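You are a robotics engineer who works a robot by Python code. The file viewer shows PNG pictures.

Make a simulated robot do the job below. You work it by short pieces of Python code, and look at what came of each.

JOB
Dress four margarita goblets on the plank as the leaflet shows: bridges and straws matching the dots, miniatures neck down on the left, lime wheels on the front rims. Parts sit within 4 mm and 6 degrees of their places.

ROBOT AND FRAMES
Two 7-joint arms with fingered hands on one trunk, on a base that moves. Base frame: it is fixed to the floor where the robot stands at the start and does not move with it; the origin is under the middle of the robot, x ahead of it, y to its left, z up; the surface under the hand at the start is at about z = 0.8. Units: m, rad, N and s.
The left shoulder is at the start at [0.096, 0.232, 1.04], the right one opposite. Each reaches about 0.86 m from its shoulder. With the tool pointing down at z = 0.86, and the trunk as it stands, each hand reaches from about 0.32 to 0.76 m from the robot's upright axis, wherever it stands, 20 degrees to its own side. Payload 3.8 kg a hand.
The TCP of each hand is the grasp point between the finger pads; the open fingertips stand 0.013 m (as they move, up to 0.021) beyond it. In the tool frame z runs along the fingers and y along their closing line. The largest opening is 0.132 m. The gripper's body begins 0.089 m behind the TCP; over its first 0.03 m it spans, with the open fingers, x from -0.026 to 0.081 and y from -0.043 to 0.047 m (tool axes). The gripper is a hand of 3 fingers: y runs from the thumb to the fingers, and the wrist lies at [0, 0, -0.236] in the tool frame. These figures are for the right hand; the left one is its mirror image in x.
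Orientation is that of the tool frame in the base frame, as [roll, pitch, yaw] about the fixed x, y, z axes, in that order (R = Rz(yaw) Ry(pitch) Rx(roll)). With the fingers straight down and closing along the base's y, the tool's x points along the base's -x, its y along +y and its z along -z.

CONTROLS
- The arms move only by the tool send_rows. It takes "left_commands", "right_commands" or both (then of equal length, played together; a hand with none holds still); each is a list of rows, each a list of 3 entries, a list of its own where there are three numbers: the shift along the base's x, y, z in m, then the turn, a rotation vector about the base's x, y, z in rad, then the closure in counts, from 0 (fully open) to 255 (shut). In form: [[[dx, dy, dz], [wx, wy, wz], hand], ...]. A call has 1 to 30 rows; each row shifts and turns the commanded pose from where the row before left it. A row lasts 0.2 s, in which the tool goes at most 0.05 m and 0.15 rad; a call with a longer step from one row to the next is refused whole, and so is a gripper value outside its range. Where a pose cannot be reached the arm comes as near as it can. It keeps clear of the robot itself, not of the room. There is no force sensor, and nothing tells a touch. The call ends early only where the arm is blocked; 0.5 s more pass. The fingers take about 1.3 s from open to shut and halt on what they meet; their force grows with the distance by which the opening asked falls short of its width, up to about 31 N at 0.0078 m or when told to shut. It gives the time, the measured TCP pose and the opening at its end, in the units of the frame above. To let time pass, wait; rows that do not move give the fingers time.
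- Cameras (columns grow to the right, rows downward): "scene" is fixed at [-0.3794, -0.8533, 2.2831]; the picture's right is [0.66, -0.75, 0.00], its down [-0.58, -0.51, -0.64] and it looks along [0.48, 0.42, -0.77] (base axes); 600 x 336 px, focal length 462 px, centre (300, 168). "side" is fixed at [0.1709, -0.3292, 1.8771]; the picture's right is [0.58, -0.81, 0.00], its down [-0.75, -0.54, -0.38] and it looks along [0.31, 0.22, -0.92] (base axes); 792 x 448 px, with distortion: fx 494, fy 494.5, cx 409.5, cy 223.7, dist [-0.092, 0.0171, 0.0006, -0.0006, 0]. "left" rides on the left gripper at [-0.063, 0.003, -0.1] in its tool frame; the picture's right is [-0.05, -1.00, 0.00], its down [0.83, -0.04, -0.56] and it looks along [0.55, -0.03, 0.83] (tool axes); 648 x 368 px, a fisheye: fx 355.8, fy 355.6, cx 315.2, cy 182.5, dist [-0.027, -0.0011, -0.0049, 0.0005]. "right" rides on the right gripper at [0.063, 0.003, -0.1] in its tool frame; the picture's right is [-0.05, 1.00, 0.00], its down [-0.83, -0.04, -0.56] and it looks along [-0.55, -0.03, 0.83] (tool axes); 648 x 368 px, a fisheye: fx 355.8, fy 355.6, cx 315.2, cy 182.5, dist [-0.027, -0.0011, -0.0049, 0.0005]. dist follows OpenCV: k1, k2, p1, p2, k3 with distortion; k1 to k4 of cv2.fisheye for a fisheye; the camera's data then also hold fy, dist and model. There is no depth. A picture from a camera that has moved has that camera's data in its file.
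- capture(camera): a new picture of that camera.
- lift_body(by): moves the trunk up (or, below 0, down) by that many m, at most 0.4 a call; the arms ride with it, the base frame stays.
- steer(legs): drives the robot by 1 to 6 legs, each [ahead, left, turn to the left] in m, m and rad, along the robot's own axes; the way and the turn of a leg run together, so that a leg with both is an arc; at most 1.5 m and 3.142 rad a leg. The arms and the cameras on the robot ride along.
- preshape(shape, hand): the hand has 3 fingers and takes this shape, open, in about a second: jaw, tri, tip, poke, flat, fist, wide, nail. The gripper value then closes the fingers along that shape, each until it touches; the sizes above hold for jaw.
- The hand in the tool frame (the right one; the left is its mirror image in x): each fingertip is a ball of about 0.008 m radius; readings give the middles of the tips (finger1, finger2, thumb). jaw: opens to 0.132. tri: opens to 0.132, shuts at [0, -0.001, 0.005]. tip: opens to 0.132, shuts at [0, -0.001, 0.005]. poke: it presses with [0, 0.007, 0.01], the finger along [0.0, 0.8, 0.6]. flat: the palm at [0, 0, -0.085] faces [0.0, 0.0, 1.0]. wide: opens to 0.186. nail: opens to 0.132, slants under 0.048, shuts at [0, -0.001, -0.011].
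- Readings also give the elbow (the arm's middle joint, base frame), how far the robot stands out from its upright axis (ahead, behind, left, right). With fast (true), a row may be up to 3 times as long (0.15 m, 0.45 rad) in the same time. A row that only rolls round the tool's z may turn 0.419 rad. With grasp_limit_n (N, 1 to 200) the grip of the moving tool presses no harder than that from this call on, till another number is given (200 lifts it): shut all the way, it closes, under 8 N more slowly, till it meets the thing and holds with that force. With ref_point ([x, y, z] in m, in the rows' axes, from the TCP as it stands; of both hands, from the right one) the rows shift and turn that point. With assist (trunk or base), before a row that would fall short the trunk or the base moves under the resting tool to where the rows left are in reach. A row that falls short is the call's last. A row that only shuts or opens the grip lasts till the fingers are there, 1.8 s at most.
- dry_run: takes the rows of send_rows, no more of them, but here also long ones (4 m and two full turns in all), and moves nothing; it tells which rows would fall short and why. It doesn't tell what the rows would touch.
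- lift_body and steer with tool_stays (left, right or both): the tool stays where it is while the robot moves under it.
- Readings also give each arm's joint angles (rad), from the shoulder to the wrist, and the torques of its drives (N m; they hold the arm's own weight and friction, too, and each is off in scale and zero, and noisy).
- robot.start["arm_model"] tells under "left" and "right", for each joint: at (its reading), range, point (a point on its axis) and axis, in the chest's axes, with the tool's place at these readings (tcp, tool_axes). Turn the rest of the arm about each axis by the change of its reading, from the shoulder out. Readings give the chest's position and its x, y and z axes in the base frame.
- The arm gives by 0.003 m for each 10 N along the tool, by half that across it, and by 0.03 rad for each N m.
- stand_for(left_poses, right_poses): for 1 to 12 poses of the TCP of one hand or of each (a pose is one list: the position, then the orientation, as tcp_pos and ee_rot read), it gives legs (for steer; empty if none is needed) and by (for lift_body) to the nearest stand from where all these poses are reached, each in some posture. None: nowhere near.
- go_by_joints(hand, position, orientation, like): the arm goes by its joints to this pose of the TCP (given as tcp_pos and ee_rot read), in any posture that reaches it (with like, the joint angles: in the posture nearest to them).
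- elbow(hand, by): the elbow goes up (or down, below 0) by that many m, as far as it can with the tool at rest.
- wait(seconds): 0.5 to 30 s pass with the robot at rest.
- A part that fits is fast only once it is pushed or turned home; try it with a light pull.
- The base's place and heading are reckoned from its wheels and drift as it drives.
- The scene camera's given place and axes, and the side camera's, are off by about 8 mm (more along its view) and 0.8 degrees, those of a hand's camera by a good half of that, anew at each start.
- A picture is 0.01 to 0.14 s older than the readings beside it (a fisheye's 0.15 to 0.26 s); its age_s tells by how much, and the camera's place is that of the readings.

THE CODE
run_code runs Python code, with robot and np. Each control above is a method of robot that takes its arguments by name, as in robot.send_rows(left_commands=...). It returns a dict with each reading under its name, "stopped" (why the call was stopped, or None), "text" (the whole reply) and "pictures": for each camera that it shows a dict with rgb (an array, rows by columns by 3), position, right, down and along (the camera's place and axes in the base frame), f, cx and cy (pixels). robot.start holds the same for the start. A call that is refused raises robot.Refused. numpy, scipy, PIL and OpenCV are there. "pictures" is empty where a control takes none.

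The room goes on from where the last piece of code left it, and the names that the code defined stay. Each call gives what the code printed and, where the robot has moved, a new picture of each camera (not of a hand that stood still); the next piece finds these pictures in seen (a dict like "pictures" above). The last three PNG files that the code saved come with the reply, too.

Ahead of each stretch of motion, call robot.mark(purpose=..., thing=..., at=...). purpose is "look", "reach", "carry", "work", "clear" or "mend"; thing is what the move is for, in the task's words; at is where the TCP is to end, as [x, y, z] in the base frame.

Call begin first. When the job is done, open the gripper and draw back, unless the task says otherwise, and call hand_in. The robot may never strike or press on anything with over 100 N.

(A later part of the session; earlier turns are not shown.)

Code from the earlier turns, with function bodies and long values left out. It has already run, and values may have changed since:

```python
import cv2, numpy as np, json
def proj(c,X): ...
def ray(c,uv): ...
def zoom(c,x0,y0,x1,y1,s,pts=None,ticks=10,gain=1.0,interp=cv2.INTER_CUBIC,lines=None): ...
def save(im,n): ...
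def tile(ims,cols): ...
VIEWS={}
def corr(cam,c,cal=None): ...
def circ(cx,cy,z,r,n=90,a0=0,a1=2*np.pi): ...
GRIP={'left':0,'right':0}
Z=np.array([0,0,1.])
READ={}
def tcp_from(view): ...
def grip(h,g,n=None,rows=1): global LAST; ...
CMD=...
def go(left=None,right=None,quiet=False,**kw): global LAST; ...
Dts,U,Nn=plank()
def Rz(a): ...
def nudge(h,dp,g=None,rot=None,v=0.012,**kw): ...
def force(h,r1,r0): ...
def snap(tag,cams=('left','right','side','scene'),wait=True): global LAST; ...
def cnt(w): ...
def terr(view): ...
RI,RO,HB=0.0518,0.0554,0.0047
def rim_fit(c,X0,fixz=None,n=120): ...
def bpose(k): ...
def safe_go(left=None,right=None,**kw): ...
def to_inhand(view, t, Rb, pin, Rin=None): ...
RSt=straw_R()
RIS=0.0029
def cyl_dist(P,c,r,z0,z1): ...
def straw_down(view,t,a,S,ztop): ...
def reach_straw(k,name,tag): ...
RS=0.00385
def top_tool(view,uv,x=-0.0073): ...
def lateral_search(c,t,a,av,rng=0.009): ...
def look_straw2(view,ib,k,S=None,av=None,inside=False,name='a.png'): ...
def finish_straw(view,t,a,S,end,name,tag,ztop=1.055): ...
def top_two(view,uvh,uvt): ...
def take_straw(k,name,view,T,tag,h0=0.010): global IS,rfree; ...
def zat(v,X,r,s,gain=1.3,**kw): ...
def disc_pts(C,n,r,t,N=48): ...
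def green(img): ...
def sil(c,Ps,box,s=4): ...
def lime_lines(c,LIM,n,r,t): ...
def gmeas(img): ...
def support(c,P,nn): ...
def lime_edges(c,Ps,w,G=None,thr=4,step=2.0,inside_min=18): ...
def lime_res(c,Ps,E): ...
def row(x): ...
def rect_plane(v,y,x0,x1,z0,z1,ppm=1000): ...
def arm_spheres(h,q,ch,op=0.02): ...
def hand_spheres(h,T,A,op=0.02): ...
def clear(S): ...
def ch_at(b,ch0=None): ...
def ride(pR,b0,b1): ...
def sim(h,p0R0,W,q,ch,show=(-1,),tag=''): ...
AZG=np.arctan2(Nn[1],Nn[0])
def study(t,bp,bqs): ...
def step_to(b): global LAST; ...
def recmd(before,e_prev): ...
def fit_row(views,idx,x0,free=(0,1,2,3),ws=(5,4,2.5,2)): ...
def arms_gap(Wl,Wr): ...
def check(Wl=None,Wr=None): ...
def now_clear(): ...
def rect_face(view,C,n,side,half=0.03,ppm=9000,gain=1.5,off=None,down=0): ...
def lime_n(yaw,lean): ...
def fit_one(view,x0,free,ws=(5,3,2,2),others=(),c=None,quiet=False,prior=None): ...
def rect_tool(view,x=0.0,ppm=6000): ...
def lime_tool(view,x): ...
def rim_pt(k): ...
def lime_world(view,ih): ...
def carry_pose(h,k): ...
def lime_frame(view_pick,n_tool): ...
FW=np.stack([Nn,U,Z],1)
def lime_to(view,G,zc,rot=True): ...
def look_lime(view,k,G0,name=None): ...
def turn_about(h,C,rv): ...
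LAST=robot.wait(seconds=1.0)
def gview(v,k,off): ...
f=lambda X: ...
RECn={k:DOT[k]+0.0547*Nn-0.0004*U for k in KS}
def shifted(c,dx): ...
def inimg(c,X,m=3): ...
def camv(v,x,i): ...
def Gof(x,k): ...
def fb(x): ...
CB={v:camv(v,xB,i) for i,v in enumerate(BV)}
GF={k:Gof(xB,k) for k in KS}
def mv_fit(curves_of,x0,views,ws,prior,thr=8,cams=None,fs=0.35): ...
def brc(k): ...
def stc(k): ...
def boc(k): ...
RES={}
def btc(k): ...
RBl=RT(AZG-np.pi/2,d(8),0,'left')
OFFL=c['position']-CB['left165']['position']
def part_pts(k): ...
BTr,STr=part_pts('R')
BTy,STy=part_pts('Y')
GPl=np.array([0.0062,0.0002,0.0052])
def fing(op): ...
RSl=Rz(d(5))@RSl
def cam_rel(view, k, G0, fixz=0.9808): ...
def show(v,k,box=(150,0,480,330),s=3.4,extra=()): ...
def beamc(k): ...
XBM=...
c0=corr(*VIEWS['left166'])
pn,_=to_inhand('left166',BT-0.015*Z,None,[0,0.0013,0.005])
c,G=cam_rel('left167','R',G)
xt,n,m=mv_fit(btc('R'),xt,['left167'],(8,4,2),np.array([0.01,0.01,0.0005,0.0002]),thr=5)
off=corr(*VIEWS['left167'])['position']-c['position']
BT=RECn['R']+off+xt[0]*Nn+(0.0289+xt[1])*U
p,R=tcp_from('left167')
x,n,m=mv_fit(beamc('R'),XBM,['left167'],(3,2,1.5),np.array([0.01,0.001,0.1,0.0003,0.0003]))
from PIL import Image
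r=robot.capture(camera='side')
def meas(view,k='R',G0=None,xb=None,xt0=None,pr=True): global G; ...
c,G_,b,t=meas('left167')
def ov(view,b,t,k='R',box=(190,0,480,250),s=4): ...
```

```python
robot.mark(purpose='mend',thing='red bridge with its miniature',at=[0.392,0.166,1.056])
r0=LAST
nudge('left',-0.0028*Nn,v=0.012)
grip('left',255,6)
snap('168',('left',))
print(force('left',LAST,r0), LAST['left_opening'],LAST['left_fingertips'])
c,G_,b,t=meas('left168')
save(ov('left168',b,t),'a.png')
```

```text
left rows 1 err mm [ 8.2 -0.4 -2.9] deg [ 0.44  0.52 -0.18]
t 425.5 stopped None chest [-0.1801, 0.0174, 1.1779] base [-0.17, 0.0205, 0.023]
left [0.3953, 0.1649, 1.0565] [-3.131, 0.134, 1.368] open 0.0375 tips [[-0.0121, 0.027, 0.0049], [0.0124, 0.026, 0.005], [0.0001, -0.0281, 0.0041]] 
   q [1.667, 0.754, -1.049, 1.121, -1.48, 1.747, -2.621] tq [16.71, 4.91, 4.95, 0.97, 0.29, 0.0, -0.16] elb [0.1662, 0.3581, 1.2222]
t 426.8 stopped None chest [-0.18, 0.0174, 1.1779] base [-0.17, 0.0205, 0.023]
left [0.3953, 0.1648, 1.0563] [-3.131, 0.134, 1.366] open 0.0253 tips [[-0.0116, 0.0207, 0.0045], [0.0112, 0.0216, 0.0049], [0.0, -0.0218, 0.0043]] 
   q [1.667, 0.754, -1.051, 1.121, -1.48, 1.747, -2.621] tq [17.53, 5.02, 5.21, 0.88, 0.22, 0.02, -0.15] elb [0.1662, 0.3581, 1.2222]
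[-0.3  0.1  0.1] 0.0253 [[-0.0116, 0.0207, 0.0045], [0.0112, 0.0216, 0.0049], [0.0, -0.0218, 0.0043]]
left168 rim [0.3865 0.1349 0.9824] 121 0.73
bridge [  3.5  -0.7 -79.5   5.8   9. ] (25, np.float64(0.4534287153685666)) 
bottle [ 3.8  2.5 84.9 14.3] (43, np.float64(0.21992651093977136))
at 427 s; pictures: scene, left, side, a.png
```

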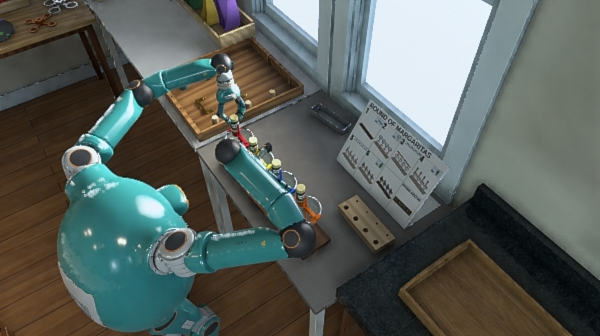

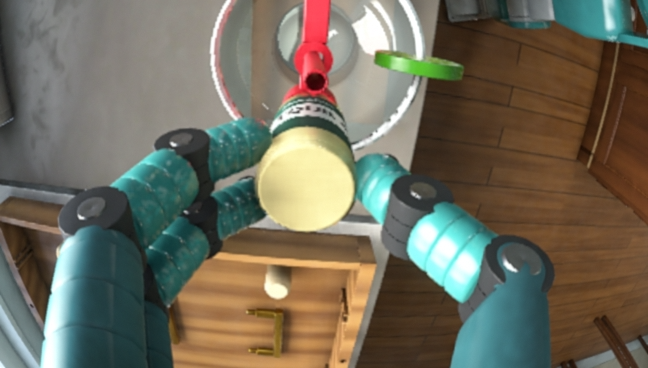

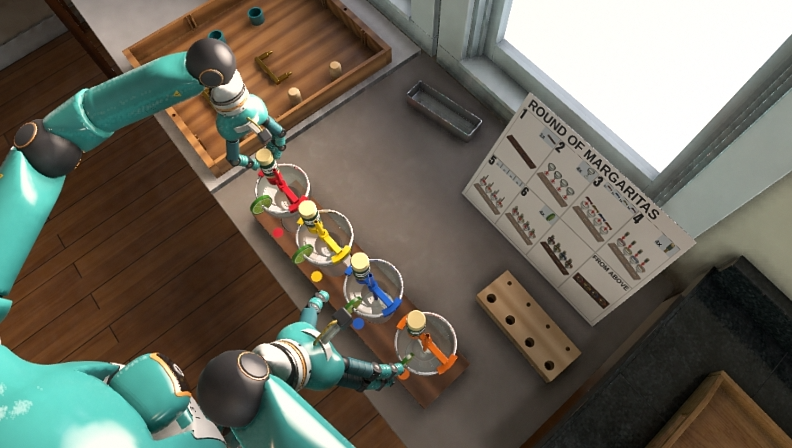

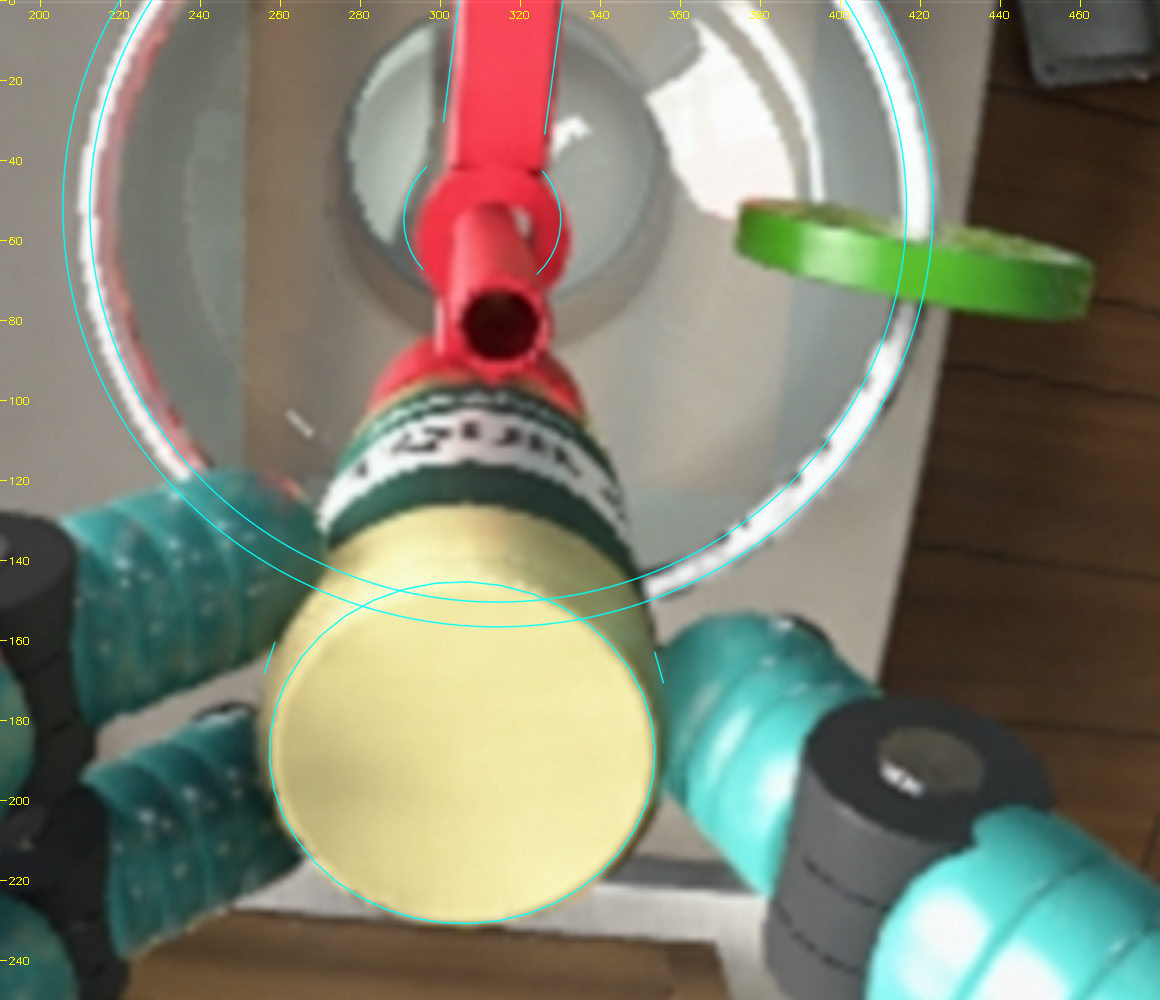

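```python
c=corr(*VIEWS['left168'])
for dn in(-0.001,0,0.001,0.002,0.003):
    for du in (-0.001,0.0005):
        Gx,n,m=rim_fit(c,G+dn*Nn+du*U,fixz=0.9808,n=200); print(dn,du,np.round(Gx,4),n,round(m,2))
print(tcp_from('left167')[0],tcp_from('left168')[0])
```

```text
-0.001 -0.001 [0.3852 0.1367 0.9799] 167 0.55
-0.001 0.0005 [0.3852 0.1367 0.9799] 167 0.55
0 -0.001 [0.3854 0.1359 0.9792] 159 0.87
0 0.0005 [0.3871 0.1358 0.9824] 122 0.61
0.001 -0.001 [0.3865 0.1349 0.9824] 122 0.75
0.001 0.0005 [0.3854 0.1359 0.9792] 159 0.87
0.002 -0.001 [0.3865 0.1349 0.9824] 121 0.73
0.002 0.0005 [0.3871 0.1358 0.9824] 122 0.62
0.003 -0.001 [0.3872 0.1359 0.9824] 120 0.55
0.003 0.0005 [0.3871 0.1358 0.9824] 121 0.62
[0.3969 0.1653 1.0575] [0.3945 0.1666 1.0564]
at 427 s; pictures: none, as the robot has not moved
```

```python
def rim_best(c,G0,span=0.003):
    best=None
    for dn in(-span,0,span):
        for du in(-span,0,span):
            Gx,n,m=rim_fit(c,G0+dn*Nn+du*U,fixz=None,n=200)
            sc=n-60*m
            if best is None or sc>best[0]: best=(sc,Gx,n,m)
    return best[1:]
def meas(view,k='R',G0=None,xb=None,xt0=None,pr=True):
    c=corr(*VIEWS[view]); Gx,n,m=rim_best(c,G if G0 is None else G0); 
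    if pr: print(view,'rim',np.round(Gx,4),n,round(m,2))
    c=shifted(c,GF[k]-Gx); CB[view]=c
    bs=[mv_fit(beamc(k),(XBM if xb is None else xb)+np.array([dn,0,0,0,0]),[view],(4,2,1.5),np.array([0.01,0.001,0.1,0.0003,0.0003])) for dn in(0,-0.002,-0.004)]
    b=max(bs,key=lambda s:s[1]-30*s[2])
    ts=[mv_fit(btc(k),(xt if xt0 is None else xt0)+np.array([dn,0,0,0]),[view],(8,4,2),np.array([0.01,0.01,0.0005,0.0002]),thr=5) for dn in(0.002,0,-0.002,-0.004)]
    t=max(ts,key=lambda s:s[1]-30*s[2])
    if pr: print('bridge',np.round(1000*b[0],1),b[1:],'\nbottle',np.round(1000*t[0],1),t[1:])
    return c,Gx,b[0],t[0]
c,G_,b,t=meas('left167'); i1=ov('left167',b,t,s=3)
c,G_,b,t=meas('left168')
save(tile([i1,ov('left168',b,t,s=3)],2),'a.png')
```

```text
left167 rim [0.3867 0.1363 0.9794] 176 0.51
bridge [  3.3   0.5 -19.8   6.1   9.1] (38, np.float64(0.12049354308703164)) 
bottle [ 3.9  2.6 85.9 15. ] (37, np.float64(0.2013152250761103))
left168 rim [0.3858 0.1367 0.9781] 169 0.44
bridge [  3.3   0.5 -21.9   6.1   9.2] (37, np.float64(0.13502862735344723)) 
bottle [ 4.8  3.1 84.9 15. ] (38, np.float64(0.19781394719537565))
at 427 s; pictures: a.png
```

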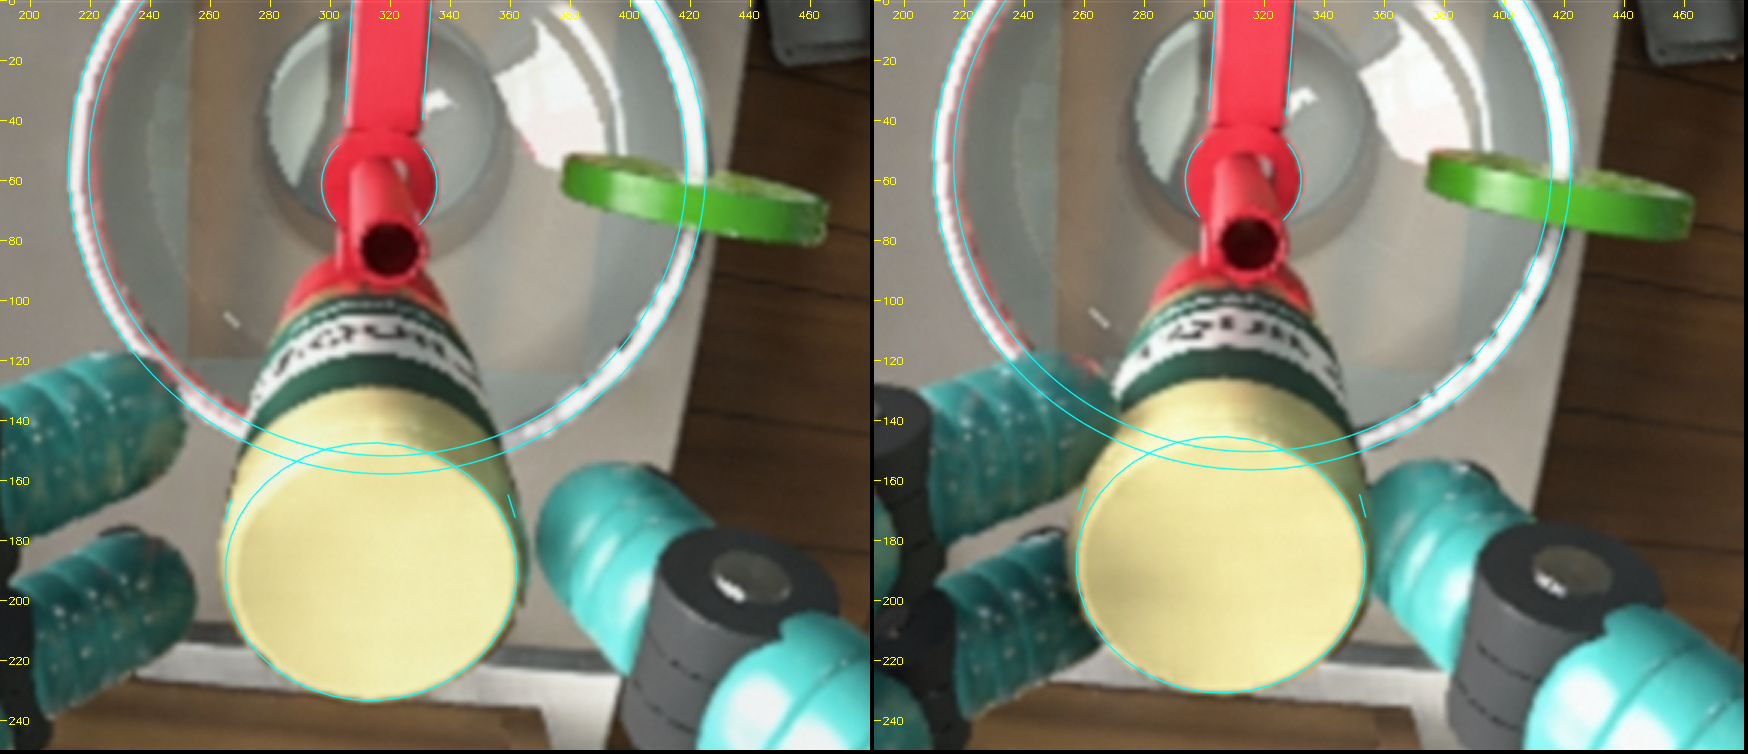

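```python
robot.mark(purpose='mend',thing='red bridge with its miniature',at=[0.390,0.167,1.058])
r0=LAST
p=CMD['left'][0]
go(left=[dict(p=p+0.002*Z,v=0.008),dict(p=p+0.002*Z-0.004*Nn,v=0.006)])
snap('169',('left',))
print(force('left',LAST,r0), LAST['left_opening'])
c,G_,b,t=meas('left169')
save(ov('left169',b,t),'a.png')
```

```text
left rows 1 err mm [ 7.4  0.6 -2.9] deg [ 0.44  0.52 -0.18]
t 428.0 stopped None chest [-0.1801, 0.0174, 1.1779] base [-0.17, 0.0205, 0.023]
left [0.3906, 0.1667, 1.0585] [-3.131, 0.134, 1.368] open 0.0255 tips [[-0.0116, 0.0207, 0.0045], [0.0121, 0.0202, 0.0044], [0.0, -0.0214, 0.0035]] 
   q [1.662, 0.77, -1.045, 1.154, -1.475, 1.749, -2.604] tq [17.16, 4.65, 5.22, 1.68, 0.28, 0.04, -0.08] elb [0.1622, 0.3691, 1.2242]
[ 0.2 -0.3 -1. ] 0.0256
left169 rim [0.3869 0.136  0.9791] 161 0.48
bridge [-0.6 -0.7 33.5  6.1  9.1] (35, np.float64(0.08995917101914064)) 
bottle [-0.7  4.1 84.9 15.2] (34, np.float64(0.14297182794029945))
at 428 s; pictures: scene, left, side, a.png
```

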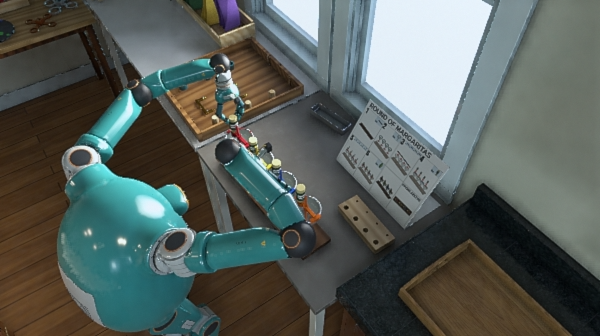

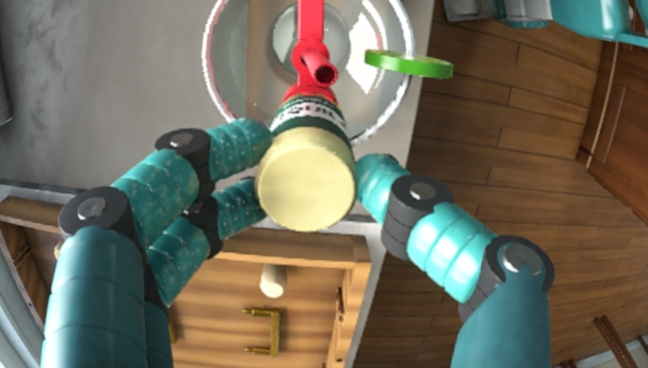

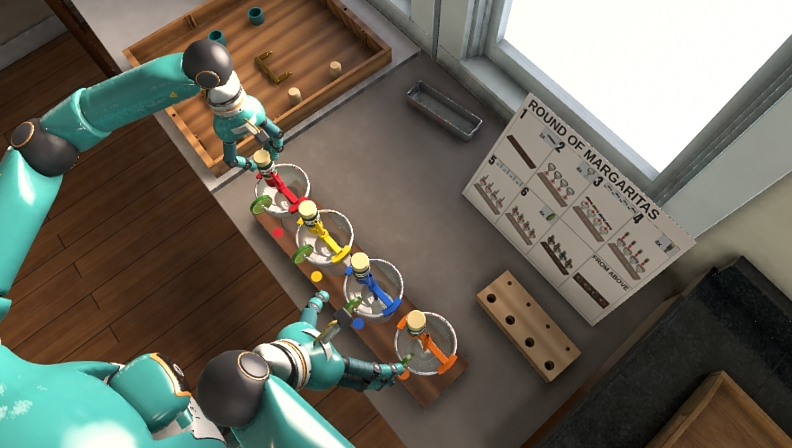

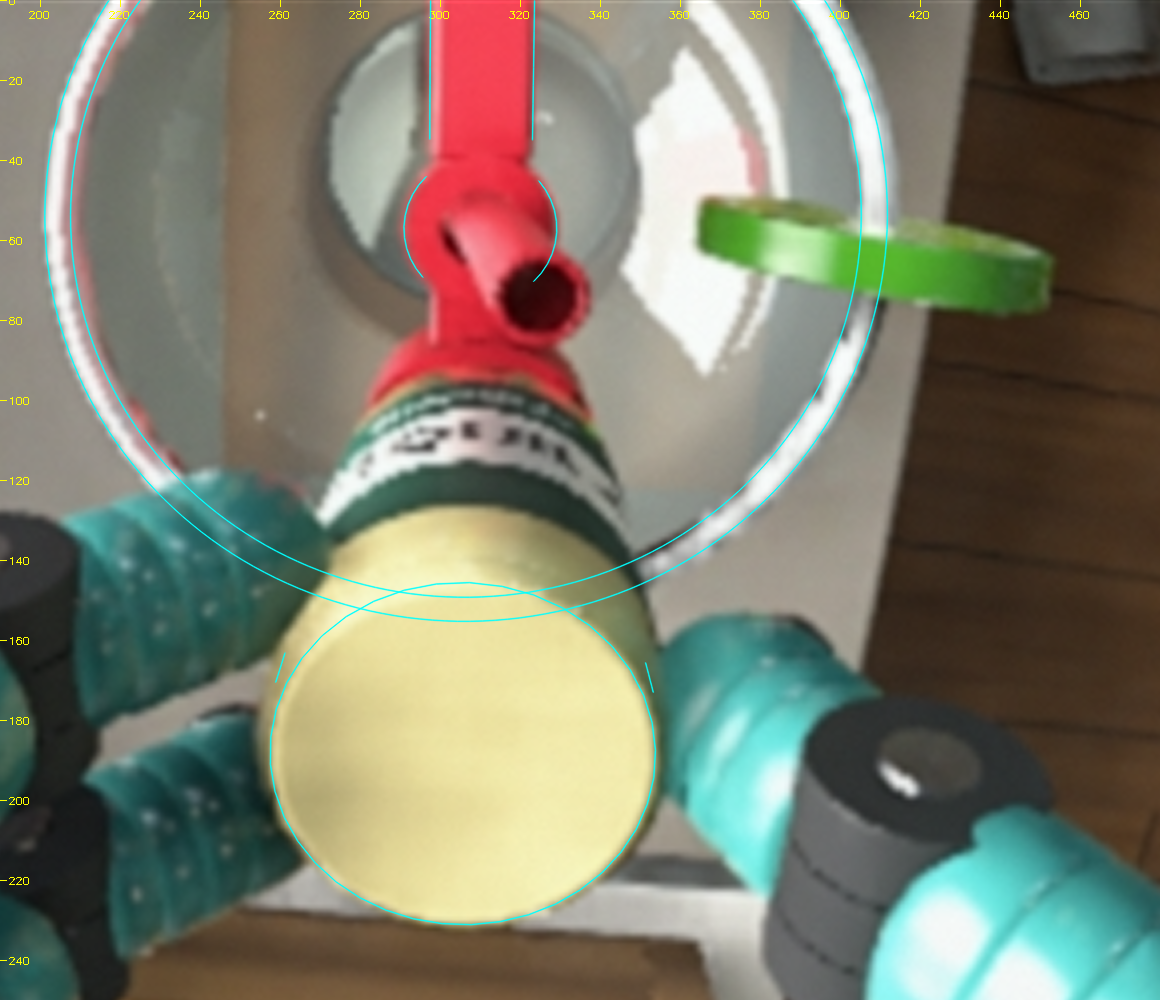

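```python
r0=LAST
p=CMD['left'][0]
go(left=[dict(p=p+0.0012*Nn-0.0006*U-0.0017*Z,v=0.005)])
snap('170',('left',))
print(force('left',LAST,r0), LAST['left_opening'])
c,G_,b,t=meas('left170')
save(ov('left170',b,t),'a.png')
```

```text
left rows 1 err mm [ 7.2  2.2 -3.1] deg [ 0.44  0.52 -0.18]
t 428.9 stopped None chest [-0.18, 0.0174, 1.1779] base [-0.17, 0.0205, 0.023]
left [0.3915, 0.1675, 1.0566] [-3.131, 0.134, 1.368] open 0.0256 tips [[-0.0116, 0.0207, 0.0045], [0.0121, 0.0202, 0.0044], [0.0001, -0.022, 0.0047]] 
   q [1.662, 0.766, -1.047, 1.145, -1.477, 1.749, -2.609] tq [17.65, 4.52, 4.85, 0.95, 0.16, -0.01, -0.12] elb [0.1595, 0.3646, 1.223]
[-0.1  0.3  0.3] 0.0256
left170 rim [0.3855 0.1367 0.9796] 158 0.43
bridge [ 0.7  0.9 19.2  6.1  9.1] (36, np.float64(0.13086142111009771)) 
bottle [ 1.2  3.4 85.9 14.9] (39, np.float64(0.1375287635539193))
at 429 s; pictures: scene, side, a.png
```

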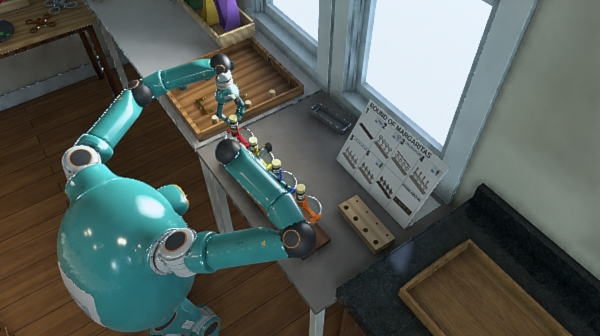

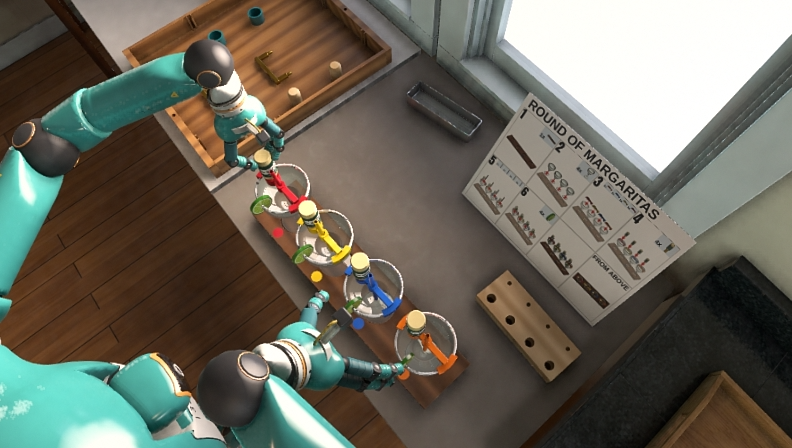

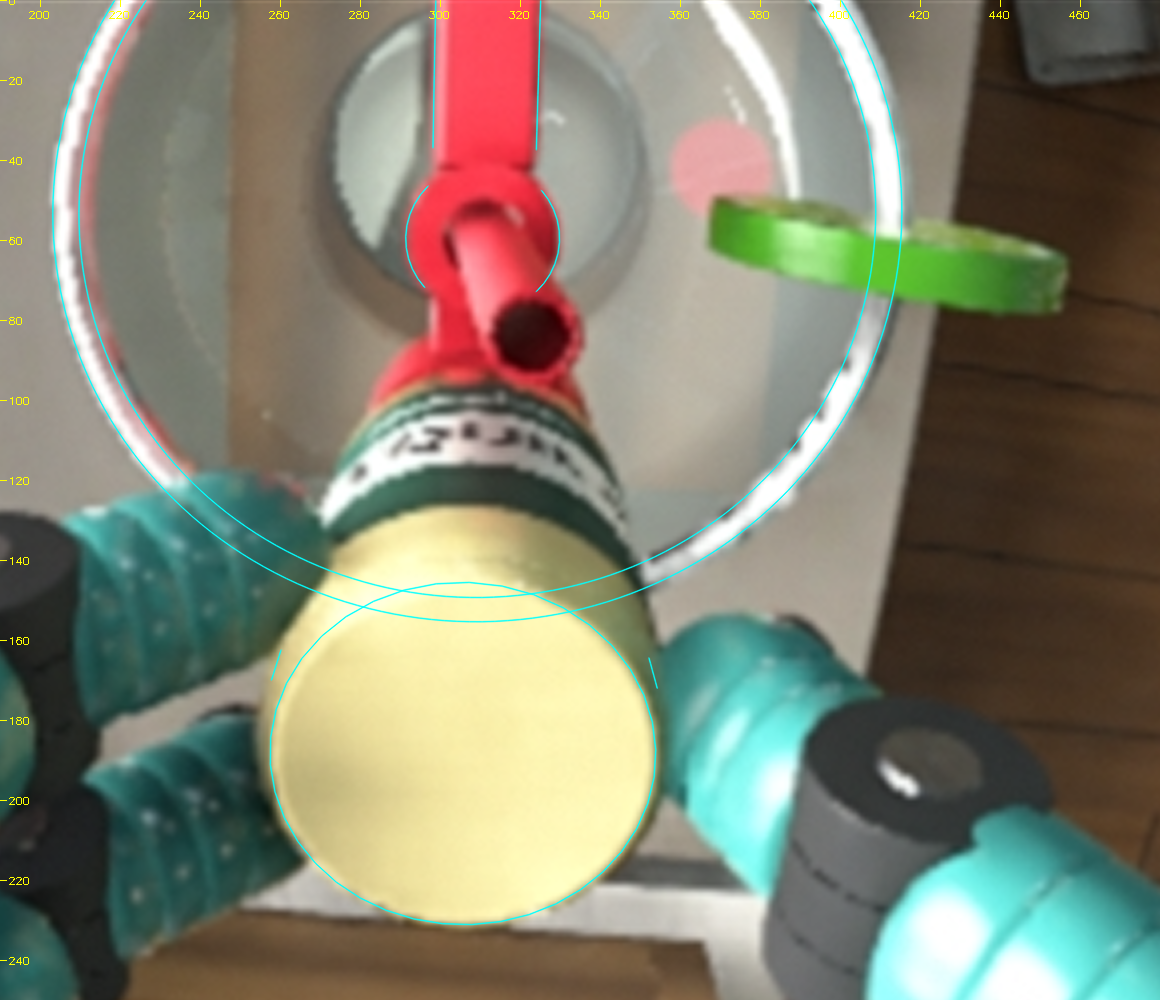

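```python
for v,r in READ.items():
    if v.startswith('right') and r.get('right_opening',1)<0.014: print(v,r['right_shape'],r['right_opening'],r['right_fingertips'],r['right_tcp_pos'],r['right_ee_rot'])
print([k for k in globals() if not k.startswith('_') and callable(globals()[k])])
print(RSt, RS, RIS)
```

```text
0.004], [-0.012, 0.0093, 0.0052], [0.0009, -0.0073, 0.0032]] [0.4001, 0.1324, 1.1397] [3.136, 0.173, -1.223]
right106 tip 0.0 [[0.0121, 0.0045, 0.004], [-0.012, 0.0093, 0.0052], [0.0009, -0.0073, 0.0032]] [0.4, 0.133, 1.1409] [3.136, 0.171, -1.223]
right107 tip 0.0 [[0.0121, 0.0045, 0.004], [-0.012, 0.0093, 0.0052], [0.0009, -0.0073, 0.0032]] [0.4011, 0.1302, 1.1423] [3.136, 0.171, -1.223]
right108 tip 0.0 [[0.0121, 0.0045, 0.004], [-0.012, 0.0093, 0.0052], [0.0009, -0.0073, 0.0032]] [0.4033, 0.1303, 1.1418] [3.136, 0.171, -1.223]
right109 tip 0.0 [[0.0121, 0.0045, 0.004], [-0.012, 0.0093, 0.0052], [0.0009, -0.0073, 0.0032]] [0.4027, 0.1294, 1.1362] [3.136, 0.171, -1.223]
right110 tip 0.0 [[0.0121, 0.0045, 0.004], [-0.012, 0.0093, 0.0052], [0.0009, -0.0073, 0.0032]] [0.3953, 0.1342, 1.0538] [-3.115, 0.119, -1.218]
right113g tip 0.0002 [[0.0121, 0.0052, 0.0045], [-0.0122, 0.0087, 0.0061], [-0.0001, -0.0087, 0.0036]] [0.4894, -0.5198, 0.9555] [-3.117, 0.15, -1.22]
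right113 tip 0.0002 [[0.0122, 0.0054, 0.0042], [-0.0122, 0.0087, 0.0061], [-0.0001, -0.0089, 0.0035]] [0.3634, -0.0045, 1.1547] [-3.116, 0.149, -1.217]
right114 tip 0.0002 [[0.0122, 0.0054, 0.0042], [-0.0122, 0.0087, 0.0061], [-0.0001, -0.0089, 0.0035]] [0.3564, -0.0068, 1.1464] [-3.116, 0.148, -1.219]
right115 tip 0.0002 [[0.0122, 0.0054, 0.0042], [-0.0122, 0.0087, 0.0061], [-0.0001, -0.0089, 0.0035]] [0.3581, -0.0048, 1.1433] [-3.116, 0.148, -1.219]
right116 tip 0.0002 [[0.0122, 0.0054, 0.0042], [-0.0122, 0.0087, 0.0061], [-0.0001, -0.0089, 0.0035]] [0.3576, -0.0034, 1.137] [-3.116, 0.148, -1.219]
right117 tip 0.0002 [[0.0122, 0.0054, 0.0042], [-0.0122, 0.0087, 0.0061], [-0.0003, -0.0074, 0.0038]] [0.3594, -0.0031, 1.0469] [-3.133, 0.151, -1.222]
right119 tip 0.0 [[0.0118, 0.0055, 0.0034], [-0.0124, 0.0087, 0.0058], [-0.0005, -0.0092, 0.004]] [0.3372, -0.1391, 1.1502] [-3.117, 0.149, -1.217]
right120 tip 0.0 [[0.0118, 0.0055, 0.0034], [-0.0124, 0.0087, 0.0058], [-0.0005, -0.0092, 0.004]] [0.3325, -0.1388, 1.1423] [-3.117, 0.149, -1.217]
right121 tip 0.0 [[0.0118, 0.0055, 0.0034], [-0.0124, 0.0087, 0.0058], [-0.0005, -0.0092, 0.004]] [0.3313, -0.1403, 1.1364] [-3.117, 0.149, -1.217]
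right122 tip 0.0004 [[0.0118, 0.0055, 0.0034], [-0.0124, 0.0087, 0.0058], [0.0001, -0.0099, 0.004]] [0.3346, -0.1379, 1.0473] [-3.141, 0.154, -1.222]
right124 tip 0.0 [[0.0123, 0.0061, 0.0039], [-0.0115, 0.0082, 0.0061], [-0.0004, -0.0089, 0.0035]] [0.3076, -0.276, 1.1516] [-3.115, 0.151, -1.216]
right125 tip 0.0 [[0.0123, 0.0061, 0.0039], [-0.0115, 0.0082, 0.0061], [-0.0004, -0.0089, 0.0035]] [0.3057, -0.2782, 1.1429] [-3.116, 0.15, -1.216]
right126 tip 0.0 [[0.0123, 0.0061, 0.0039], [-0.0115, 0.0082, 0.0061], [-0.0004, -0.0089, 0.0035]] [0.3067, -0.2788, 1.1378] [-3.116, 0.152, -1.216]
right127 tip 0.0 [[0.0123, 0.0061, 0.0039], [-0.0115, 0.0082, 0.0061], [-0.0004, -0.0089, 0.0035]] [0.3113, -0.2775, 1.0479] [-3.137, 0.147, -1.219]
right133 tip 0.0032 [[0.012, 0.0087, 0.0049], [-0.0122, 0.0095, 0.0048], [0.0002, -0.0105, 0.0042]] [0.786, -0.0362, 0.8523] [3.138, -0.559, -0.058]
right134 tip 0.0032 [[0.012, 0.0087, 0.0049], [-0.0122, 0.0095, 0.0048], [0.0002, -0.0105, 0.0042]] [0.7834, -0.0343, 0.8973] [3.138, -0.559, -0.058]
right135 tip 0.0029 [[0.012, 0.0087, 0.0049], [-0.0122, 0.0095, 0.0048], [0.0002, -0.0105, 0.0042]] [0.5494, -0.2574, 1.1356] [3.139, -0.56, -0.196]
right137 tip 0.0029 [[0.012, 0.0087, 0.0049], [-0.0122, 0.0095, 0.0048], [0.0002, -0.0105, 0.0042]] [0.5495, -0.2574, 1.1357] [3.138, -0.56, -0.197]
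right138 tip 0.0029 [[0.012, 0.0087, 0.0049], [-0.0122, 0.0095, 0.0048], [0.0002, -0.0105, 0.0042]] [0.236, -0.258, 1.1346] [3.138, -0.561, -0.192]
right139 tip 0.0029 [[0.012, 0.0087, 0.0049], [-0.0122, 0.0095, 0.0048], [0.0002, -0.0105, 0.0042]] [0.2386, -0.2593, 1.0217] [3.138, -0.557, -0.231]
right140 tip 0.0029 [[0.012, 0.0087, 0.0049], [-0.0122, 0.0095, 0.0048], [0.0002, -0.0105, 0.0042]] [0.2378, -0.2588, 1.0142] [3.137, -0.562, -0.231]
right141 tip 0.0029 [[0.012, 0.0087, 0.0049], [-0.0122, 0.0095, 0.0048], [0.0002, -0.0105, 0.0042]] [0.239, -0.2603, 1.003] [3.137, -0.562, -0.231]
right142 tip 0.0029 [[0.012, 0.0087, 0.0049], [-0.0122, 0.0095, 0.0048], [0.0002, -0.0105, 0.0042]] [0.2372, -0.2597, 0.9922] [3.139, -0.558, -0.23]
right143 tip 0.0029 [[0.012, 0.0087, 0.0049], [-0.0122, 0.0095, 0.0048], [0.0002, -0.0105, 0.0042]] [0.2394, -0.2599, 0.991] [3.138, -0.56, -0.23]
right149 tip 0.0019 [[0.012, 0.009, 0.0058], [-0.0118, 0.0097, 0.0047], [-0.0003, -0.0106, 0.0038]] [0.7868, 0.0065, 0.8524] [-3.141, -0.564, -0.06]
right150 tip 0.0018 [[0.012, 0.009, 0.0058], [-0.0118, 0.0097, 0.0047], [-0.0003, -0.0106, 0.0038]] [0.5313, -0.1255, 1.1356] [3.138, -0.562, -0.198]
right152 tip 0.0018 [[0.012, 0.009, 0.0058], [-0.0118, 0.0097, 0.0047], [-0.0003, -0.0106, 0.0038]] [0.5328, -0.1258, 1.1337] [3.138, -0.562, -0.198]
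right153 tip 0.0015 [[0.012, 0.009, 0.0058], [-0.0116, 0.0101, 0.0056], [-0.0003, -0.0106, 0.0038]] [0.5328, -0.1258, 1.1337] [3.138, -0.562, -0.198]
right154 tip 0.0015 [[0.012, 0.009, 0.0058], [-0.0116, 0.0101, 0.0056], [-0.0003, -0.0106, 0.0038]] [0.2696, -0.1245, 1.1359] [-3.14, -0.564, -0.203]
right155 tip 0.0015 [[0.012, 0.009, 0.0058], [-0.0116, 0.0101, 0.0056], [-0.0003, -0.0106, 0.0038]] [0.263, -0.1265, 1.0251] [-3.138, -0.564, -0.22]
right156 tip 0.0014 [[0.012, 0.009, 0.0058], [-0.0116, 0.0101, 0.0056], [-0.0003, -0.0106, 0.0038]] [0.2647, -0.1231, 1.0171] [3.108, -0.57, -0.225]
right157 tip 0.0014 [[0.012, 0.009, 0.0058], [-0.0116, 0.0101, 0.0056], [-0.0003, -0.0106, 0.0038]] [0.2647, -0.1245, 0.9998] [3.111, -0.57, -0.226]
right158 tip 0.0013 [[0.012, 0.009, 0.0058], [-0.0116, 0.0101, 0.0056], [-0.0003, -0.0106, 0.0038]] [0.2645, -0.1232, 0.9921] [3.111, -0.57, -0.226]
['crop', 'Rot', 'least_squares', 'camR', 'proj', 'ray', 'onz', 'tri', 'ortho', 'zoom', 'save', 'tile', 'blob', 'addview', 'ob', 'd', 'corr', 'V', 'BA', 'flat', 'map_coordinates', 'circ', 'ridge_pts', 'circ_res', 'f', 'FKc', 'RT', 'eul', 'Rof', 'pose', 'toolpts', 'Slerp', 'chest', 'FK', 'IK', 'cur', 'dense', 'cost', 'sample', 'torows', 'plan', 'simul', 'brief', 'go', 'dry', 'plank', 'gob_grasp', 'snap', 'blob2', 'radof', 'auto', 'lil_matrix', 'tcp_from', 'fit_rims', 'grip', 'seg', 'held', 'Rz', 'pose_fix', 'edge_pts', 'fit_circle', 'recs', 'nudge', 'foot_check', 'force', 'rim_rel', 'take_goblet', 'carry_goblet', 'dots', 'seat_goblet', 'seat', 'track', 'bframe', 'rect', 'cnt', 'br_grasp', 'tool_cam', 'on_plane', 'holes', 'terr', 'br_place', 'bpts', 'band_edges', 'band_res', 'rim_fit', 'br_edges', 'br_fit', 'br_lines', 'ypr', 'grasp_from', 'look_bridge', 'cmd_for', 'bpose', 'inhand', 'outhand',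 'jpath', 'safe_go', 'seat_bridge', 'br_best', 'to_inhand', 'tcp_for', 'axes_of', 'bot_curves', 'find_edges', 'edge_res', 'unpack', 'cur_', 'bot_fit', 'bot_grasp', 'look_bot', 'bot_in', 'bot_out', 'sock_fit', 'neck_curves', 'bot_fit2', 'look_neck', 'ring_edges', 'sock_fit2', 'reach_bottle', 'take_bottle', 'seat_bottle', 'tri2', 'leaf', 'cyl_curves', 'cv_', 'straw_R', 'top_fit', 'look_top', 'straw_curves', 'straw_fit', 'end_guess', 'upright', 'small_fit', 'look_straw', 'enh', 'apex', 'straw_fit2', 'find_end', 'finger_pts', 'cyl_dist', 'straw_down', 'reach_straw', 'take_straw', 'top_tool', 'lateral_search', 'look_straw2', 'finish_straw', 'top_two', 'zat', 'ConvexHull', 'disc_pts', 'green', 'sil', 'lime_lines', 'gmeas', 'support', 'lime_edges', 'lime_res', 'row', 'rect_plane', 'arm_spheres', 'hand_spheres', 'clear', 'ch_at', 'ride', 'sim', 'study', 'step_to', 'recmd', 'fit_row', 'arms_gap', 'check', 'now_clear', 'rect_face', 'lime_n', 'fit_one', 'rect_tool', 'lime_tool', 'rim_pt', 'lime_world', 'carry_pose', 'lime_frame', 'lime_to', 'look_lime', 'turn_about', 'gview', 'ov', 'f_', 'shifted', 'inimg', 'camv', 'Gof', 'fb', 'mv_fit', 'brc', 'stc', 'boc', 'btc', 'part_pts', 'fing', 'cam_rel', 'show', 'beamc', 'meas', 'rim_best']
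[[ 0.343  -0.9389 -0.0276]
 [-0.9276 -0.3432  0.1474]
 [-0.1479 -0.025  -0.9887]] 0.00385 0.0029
at 429 s; pictures: none, as the robot has not moved
```

```python
def stop_fit(view,k,uv=None,x0=None):
    c=CB[view]; z=GF[k][2]+0.0705
    if uv is not None:
        r=ray(c,np.array(uv,float)); P=c['position']+r*(z-c['position'][2])/r[2]; x0=(FW.T@(P-RECn[k]))[:2] if FW.shape==(3,3) and abs(FW[:,0]@Nn-1)<1e-3 else (FW@(P-RECn[k]))[:2]
    def f_(c,x):
        t=RECn[k]+x[0]*Nn+x[1]*U; t[2]=z+x[2]; return [(circ(*t,RIS,n=24),None)]
    x,n,m=mv_fit(f_,np.r_[x0,0],[view],(3,2,1.5),np.array([0.01,0.01,0.0003]))
    return x,n,m
for v,uv in(('left167',(319.5,82.5)),('left169',(324,74)),('left170',(322,84))): 
    x,n,m=stop_fit(v,'R',uv); print(v,np.round(1000*x,1),n,m)
print(terr('left170'),OFFL, G-GF['R'])
TE=np.mean([terr(v)[0] for v in('left168','left169','left170')],0); print(TE)
Tr=RECn['R']+x[0]*Nn+x[1]*U+(G-GF['R']); Tr[2]=1.0513; print(Tr)
pg=Tr-0.008*Z-RSl@GPl; print(pg)
p=CMD['left'][0]
W=[dict(p=p+0.036*Z+0.004*U,g=cnt(0.042),v=0.02,b=0.01),dict(p=pg+0.052*Z-0.002*U-TE,R=RSl,g=cnt(0.02),v=0.02,b=0.008),dict(p=pg+0.032*Z-TE,v=0.015)]
G0_=GRIP['left']; GRIP['left']=cnt(0.042); check(W,None); GRIP['left']=G0_
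```

```text
left167 [3.2 0.4 0. ] 24 0.2511091739075165
left169 [-5.2 -1.6  0. ] 24 0.28761666309424383
left170 [-3.   1.9  0. ] 24 0.3121357478421303
(array([ 0.0065,  0.0026, -0.0016]), array([ 0.0057,  0.0094, -0.0068])) [-0.0039 -0.0005 -0.0002] [-0.0035 -0.0018  0.0002]
[ 0.0076  0.0019 -0.0019]
[0.3822 0.139  1.0513]
[0.3779 0.1336 1.0475]
 left 8 err 0.0001 q [ 1.79  0.68 -1.14  1.29 -1.6   1.85 -2.85] elb [0.17 0.33 1.25] q2max 0.79 q4 1.16..1.29 q6max 1.87 {'bot': (-0.013, 0), 'straw': (0.01, 0), 'gob': (0.074, 0), 'leaf': (0.437, 7)}
gap between arms (np.float64(0.207), 6)
every row is in reach
left fingertips at the last pose, as now bent (base frame): [[0.385, 0.112, 1.071], [0.4, 0.13, 1.075], [0.359, 0.147, 1.076]]
at 429 s; pictures: scene, side
```

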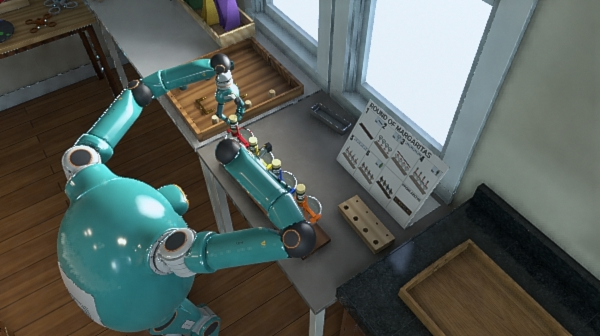

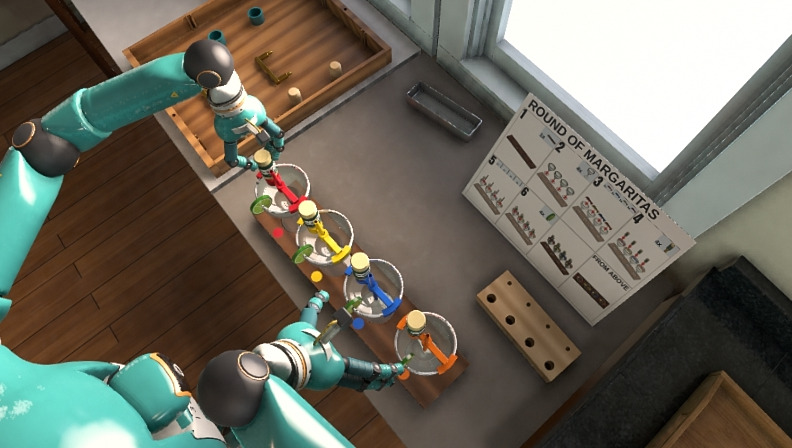

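```python
robot.mark(purpose='clear',thing='red miniature',at=list(CMD['left'][0]+TE+0.036*Z))
grip('left',cnt(0.042)); snap('171',('left',))
c,G_,b,t=meas('left171'); x,n,m=stop_fit('left171','R',(322,84)); print('straw top',np.round(1000*x,1),n,m)
save(ov('left171',b,t),'a.png')
```

```text
t 430.7 stopped None chest [-0.18, 0.0174, 1.1779] base [-0.17, 0.0205, 0.023]
left [0.3915, 0.1673, 1.0568] [-3.131, 0.134, 1.368] open 0.0406 tips [[-0.0119, 0.0296, 0.0046], [0.0113, 0.0289, 0.0045], [-0.0006, -0.0304, 0.0045]] 
   q [1.662, 0.766, -1.047, 1.145, -1.477, 1.749, -2.609] tq [17.21, 4.87, 4.95, 0.82, 0.22, 0.03, -0.15] elb [0.1595, 0.3646, 1.223]
left171 rim [0.3856 0.1372 0.9794] 163 0.44
bridge [ 1.   0.4 15.2  5.9  9.1] (36, np.float64(0.0708578219748056)) 
bottle [ 1.   2.  86.8 14.8] (38, np.float64(0.20646110508740612))
straw top [-2.5  1.6  0. ] 24 0.2787864320874024
at 431 s; pictures: scene, left, side, a.png
```

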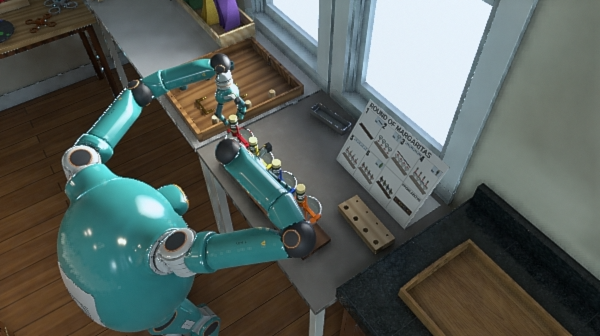

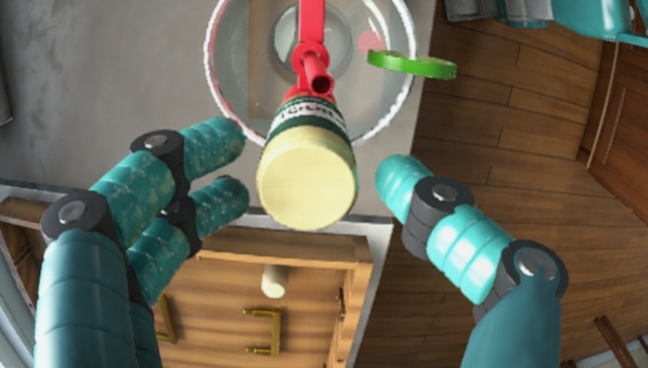

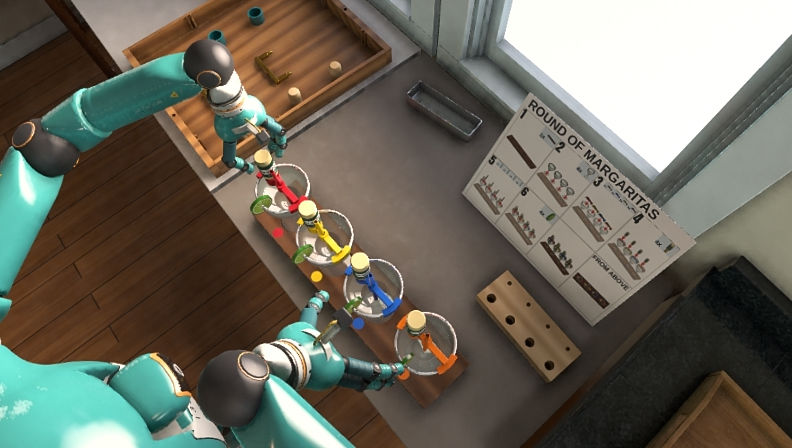

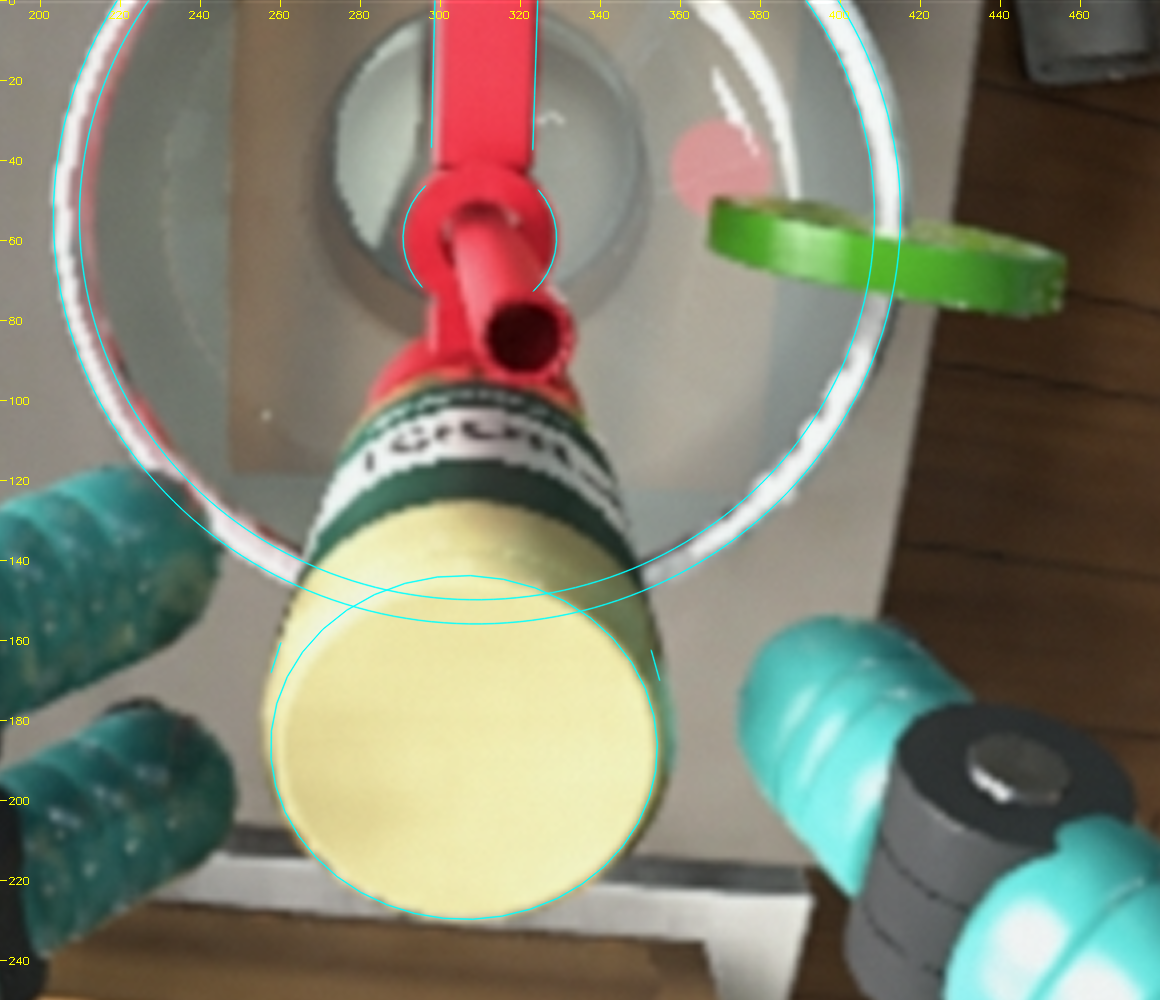

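```python
robot.mark(purpose='mend',thing='red straw',at=list(pg))
W=[dict(p=p+0.036*Z+0.004*U,v=0.02,b=0.01),dict(p=pg+0.052*Z-0.002*U-TE,R=RSl,g=cnt(0.02),v=0.02,b=0.008),dict(p=pg+0.032*Z-TE,v=0.015)]
safe_go(left=W); snap('172',('left',)); print(terr('left172'))
c=corr(*VIEWS['left172']); Gx,n,m=rim_best(c,G); print(Gx,n,m); CB['left172']=shifted(c,GF['R']-Gx)
RES['R']=(RES['R'][0],np.array([0.001,0.0008,0.015]),np.array([-0.0025,0.0016,0.006,0.001,0.0705]),np.array([0.001,0.001,0,0]))
save(show('left172','R',box=(150,0,500,368),s=3),'a.png')
```

```text
left rows 8 err mm [ 5.9  0.5 -3.1] deg [ 0.83  0.45 -0.2 ]
t 433.3 stopped None chest [-0.18, 0.0173, 1.1773] base [-0.1699, 0.0205, 0.023]
left [0.3762, 0.1322, 1.0783] [-3.101, -0.155, 0.896] open 0.0202 tips [[-0.012, 0.0197, 0.0049], [0.0123, 0.0177, 0.005], [-0.0004, -0.0179, 0.0039]] 
   q [1.845, 0.682, -1.253, 1.25, -1.536, 1.787, -2.88] tq [16.92, 4.82, 4.73, -0.24, 0.05, 0.11, -0.04] elb [0.1684, 0.3205, 1.2624]
(array([ 0.0053,  0.0005, -0.0039]), array([ 0.0119,  0.0084, -0.0034]))
[0.3861 0.1359 0.9772] 135 0.3077690554394642
at 434 s; pictures: scene, left, side, a.png
```

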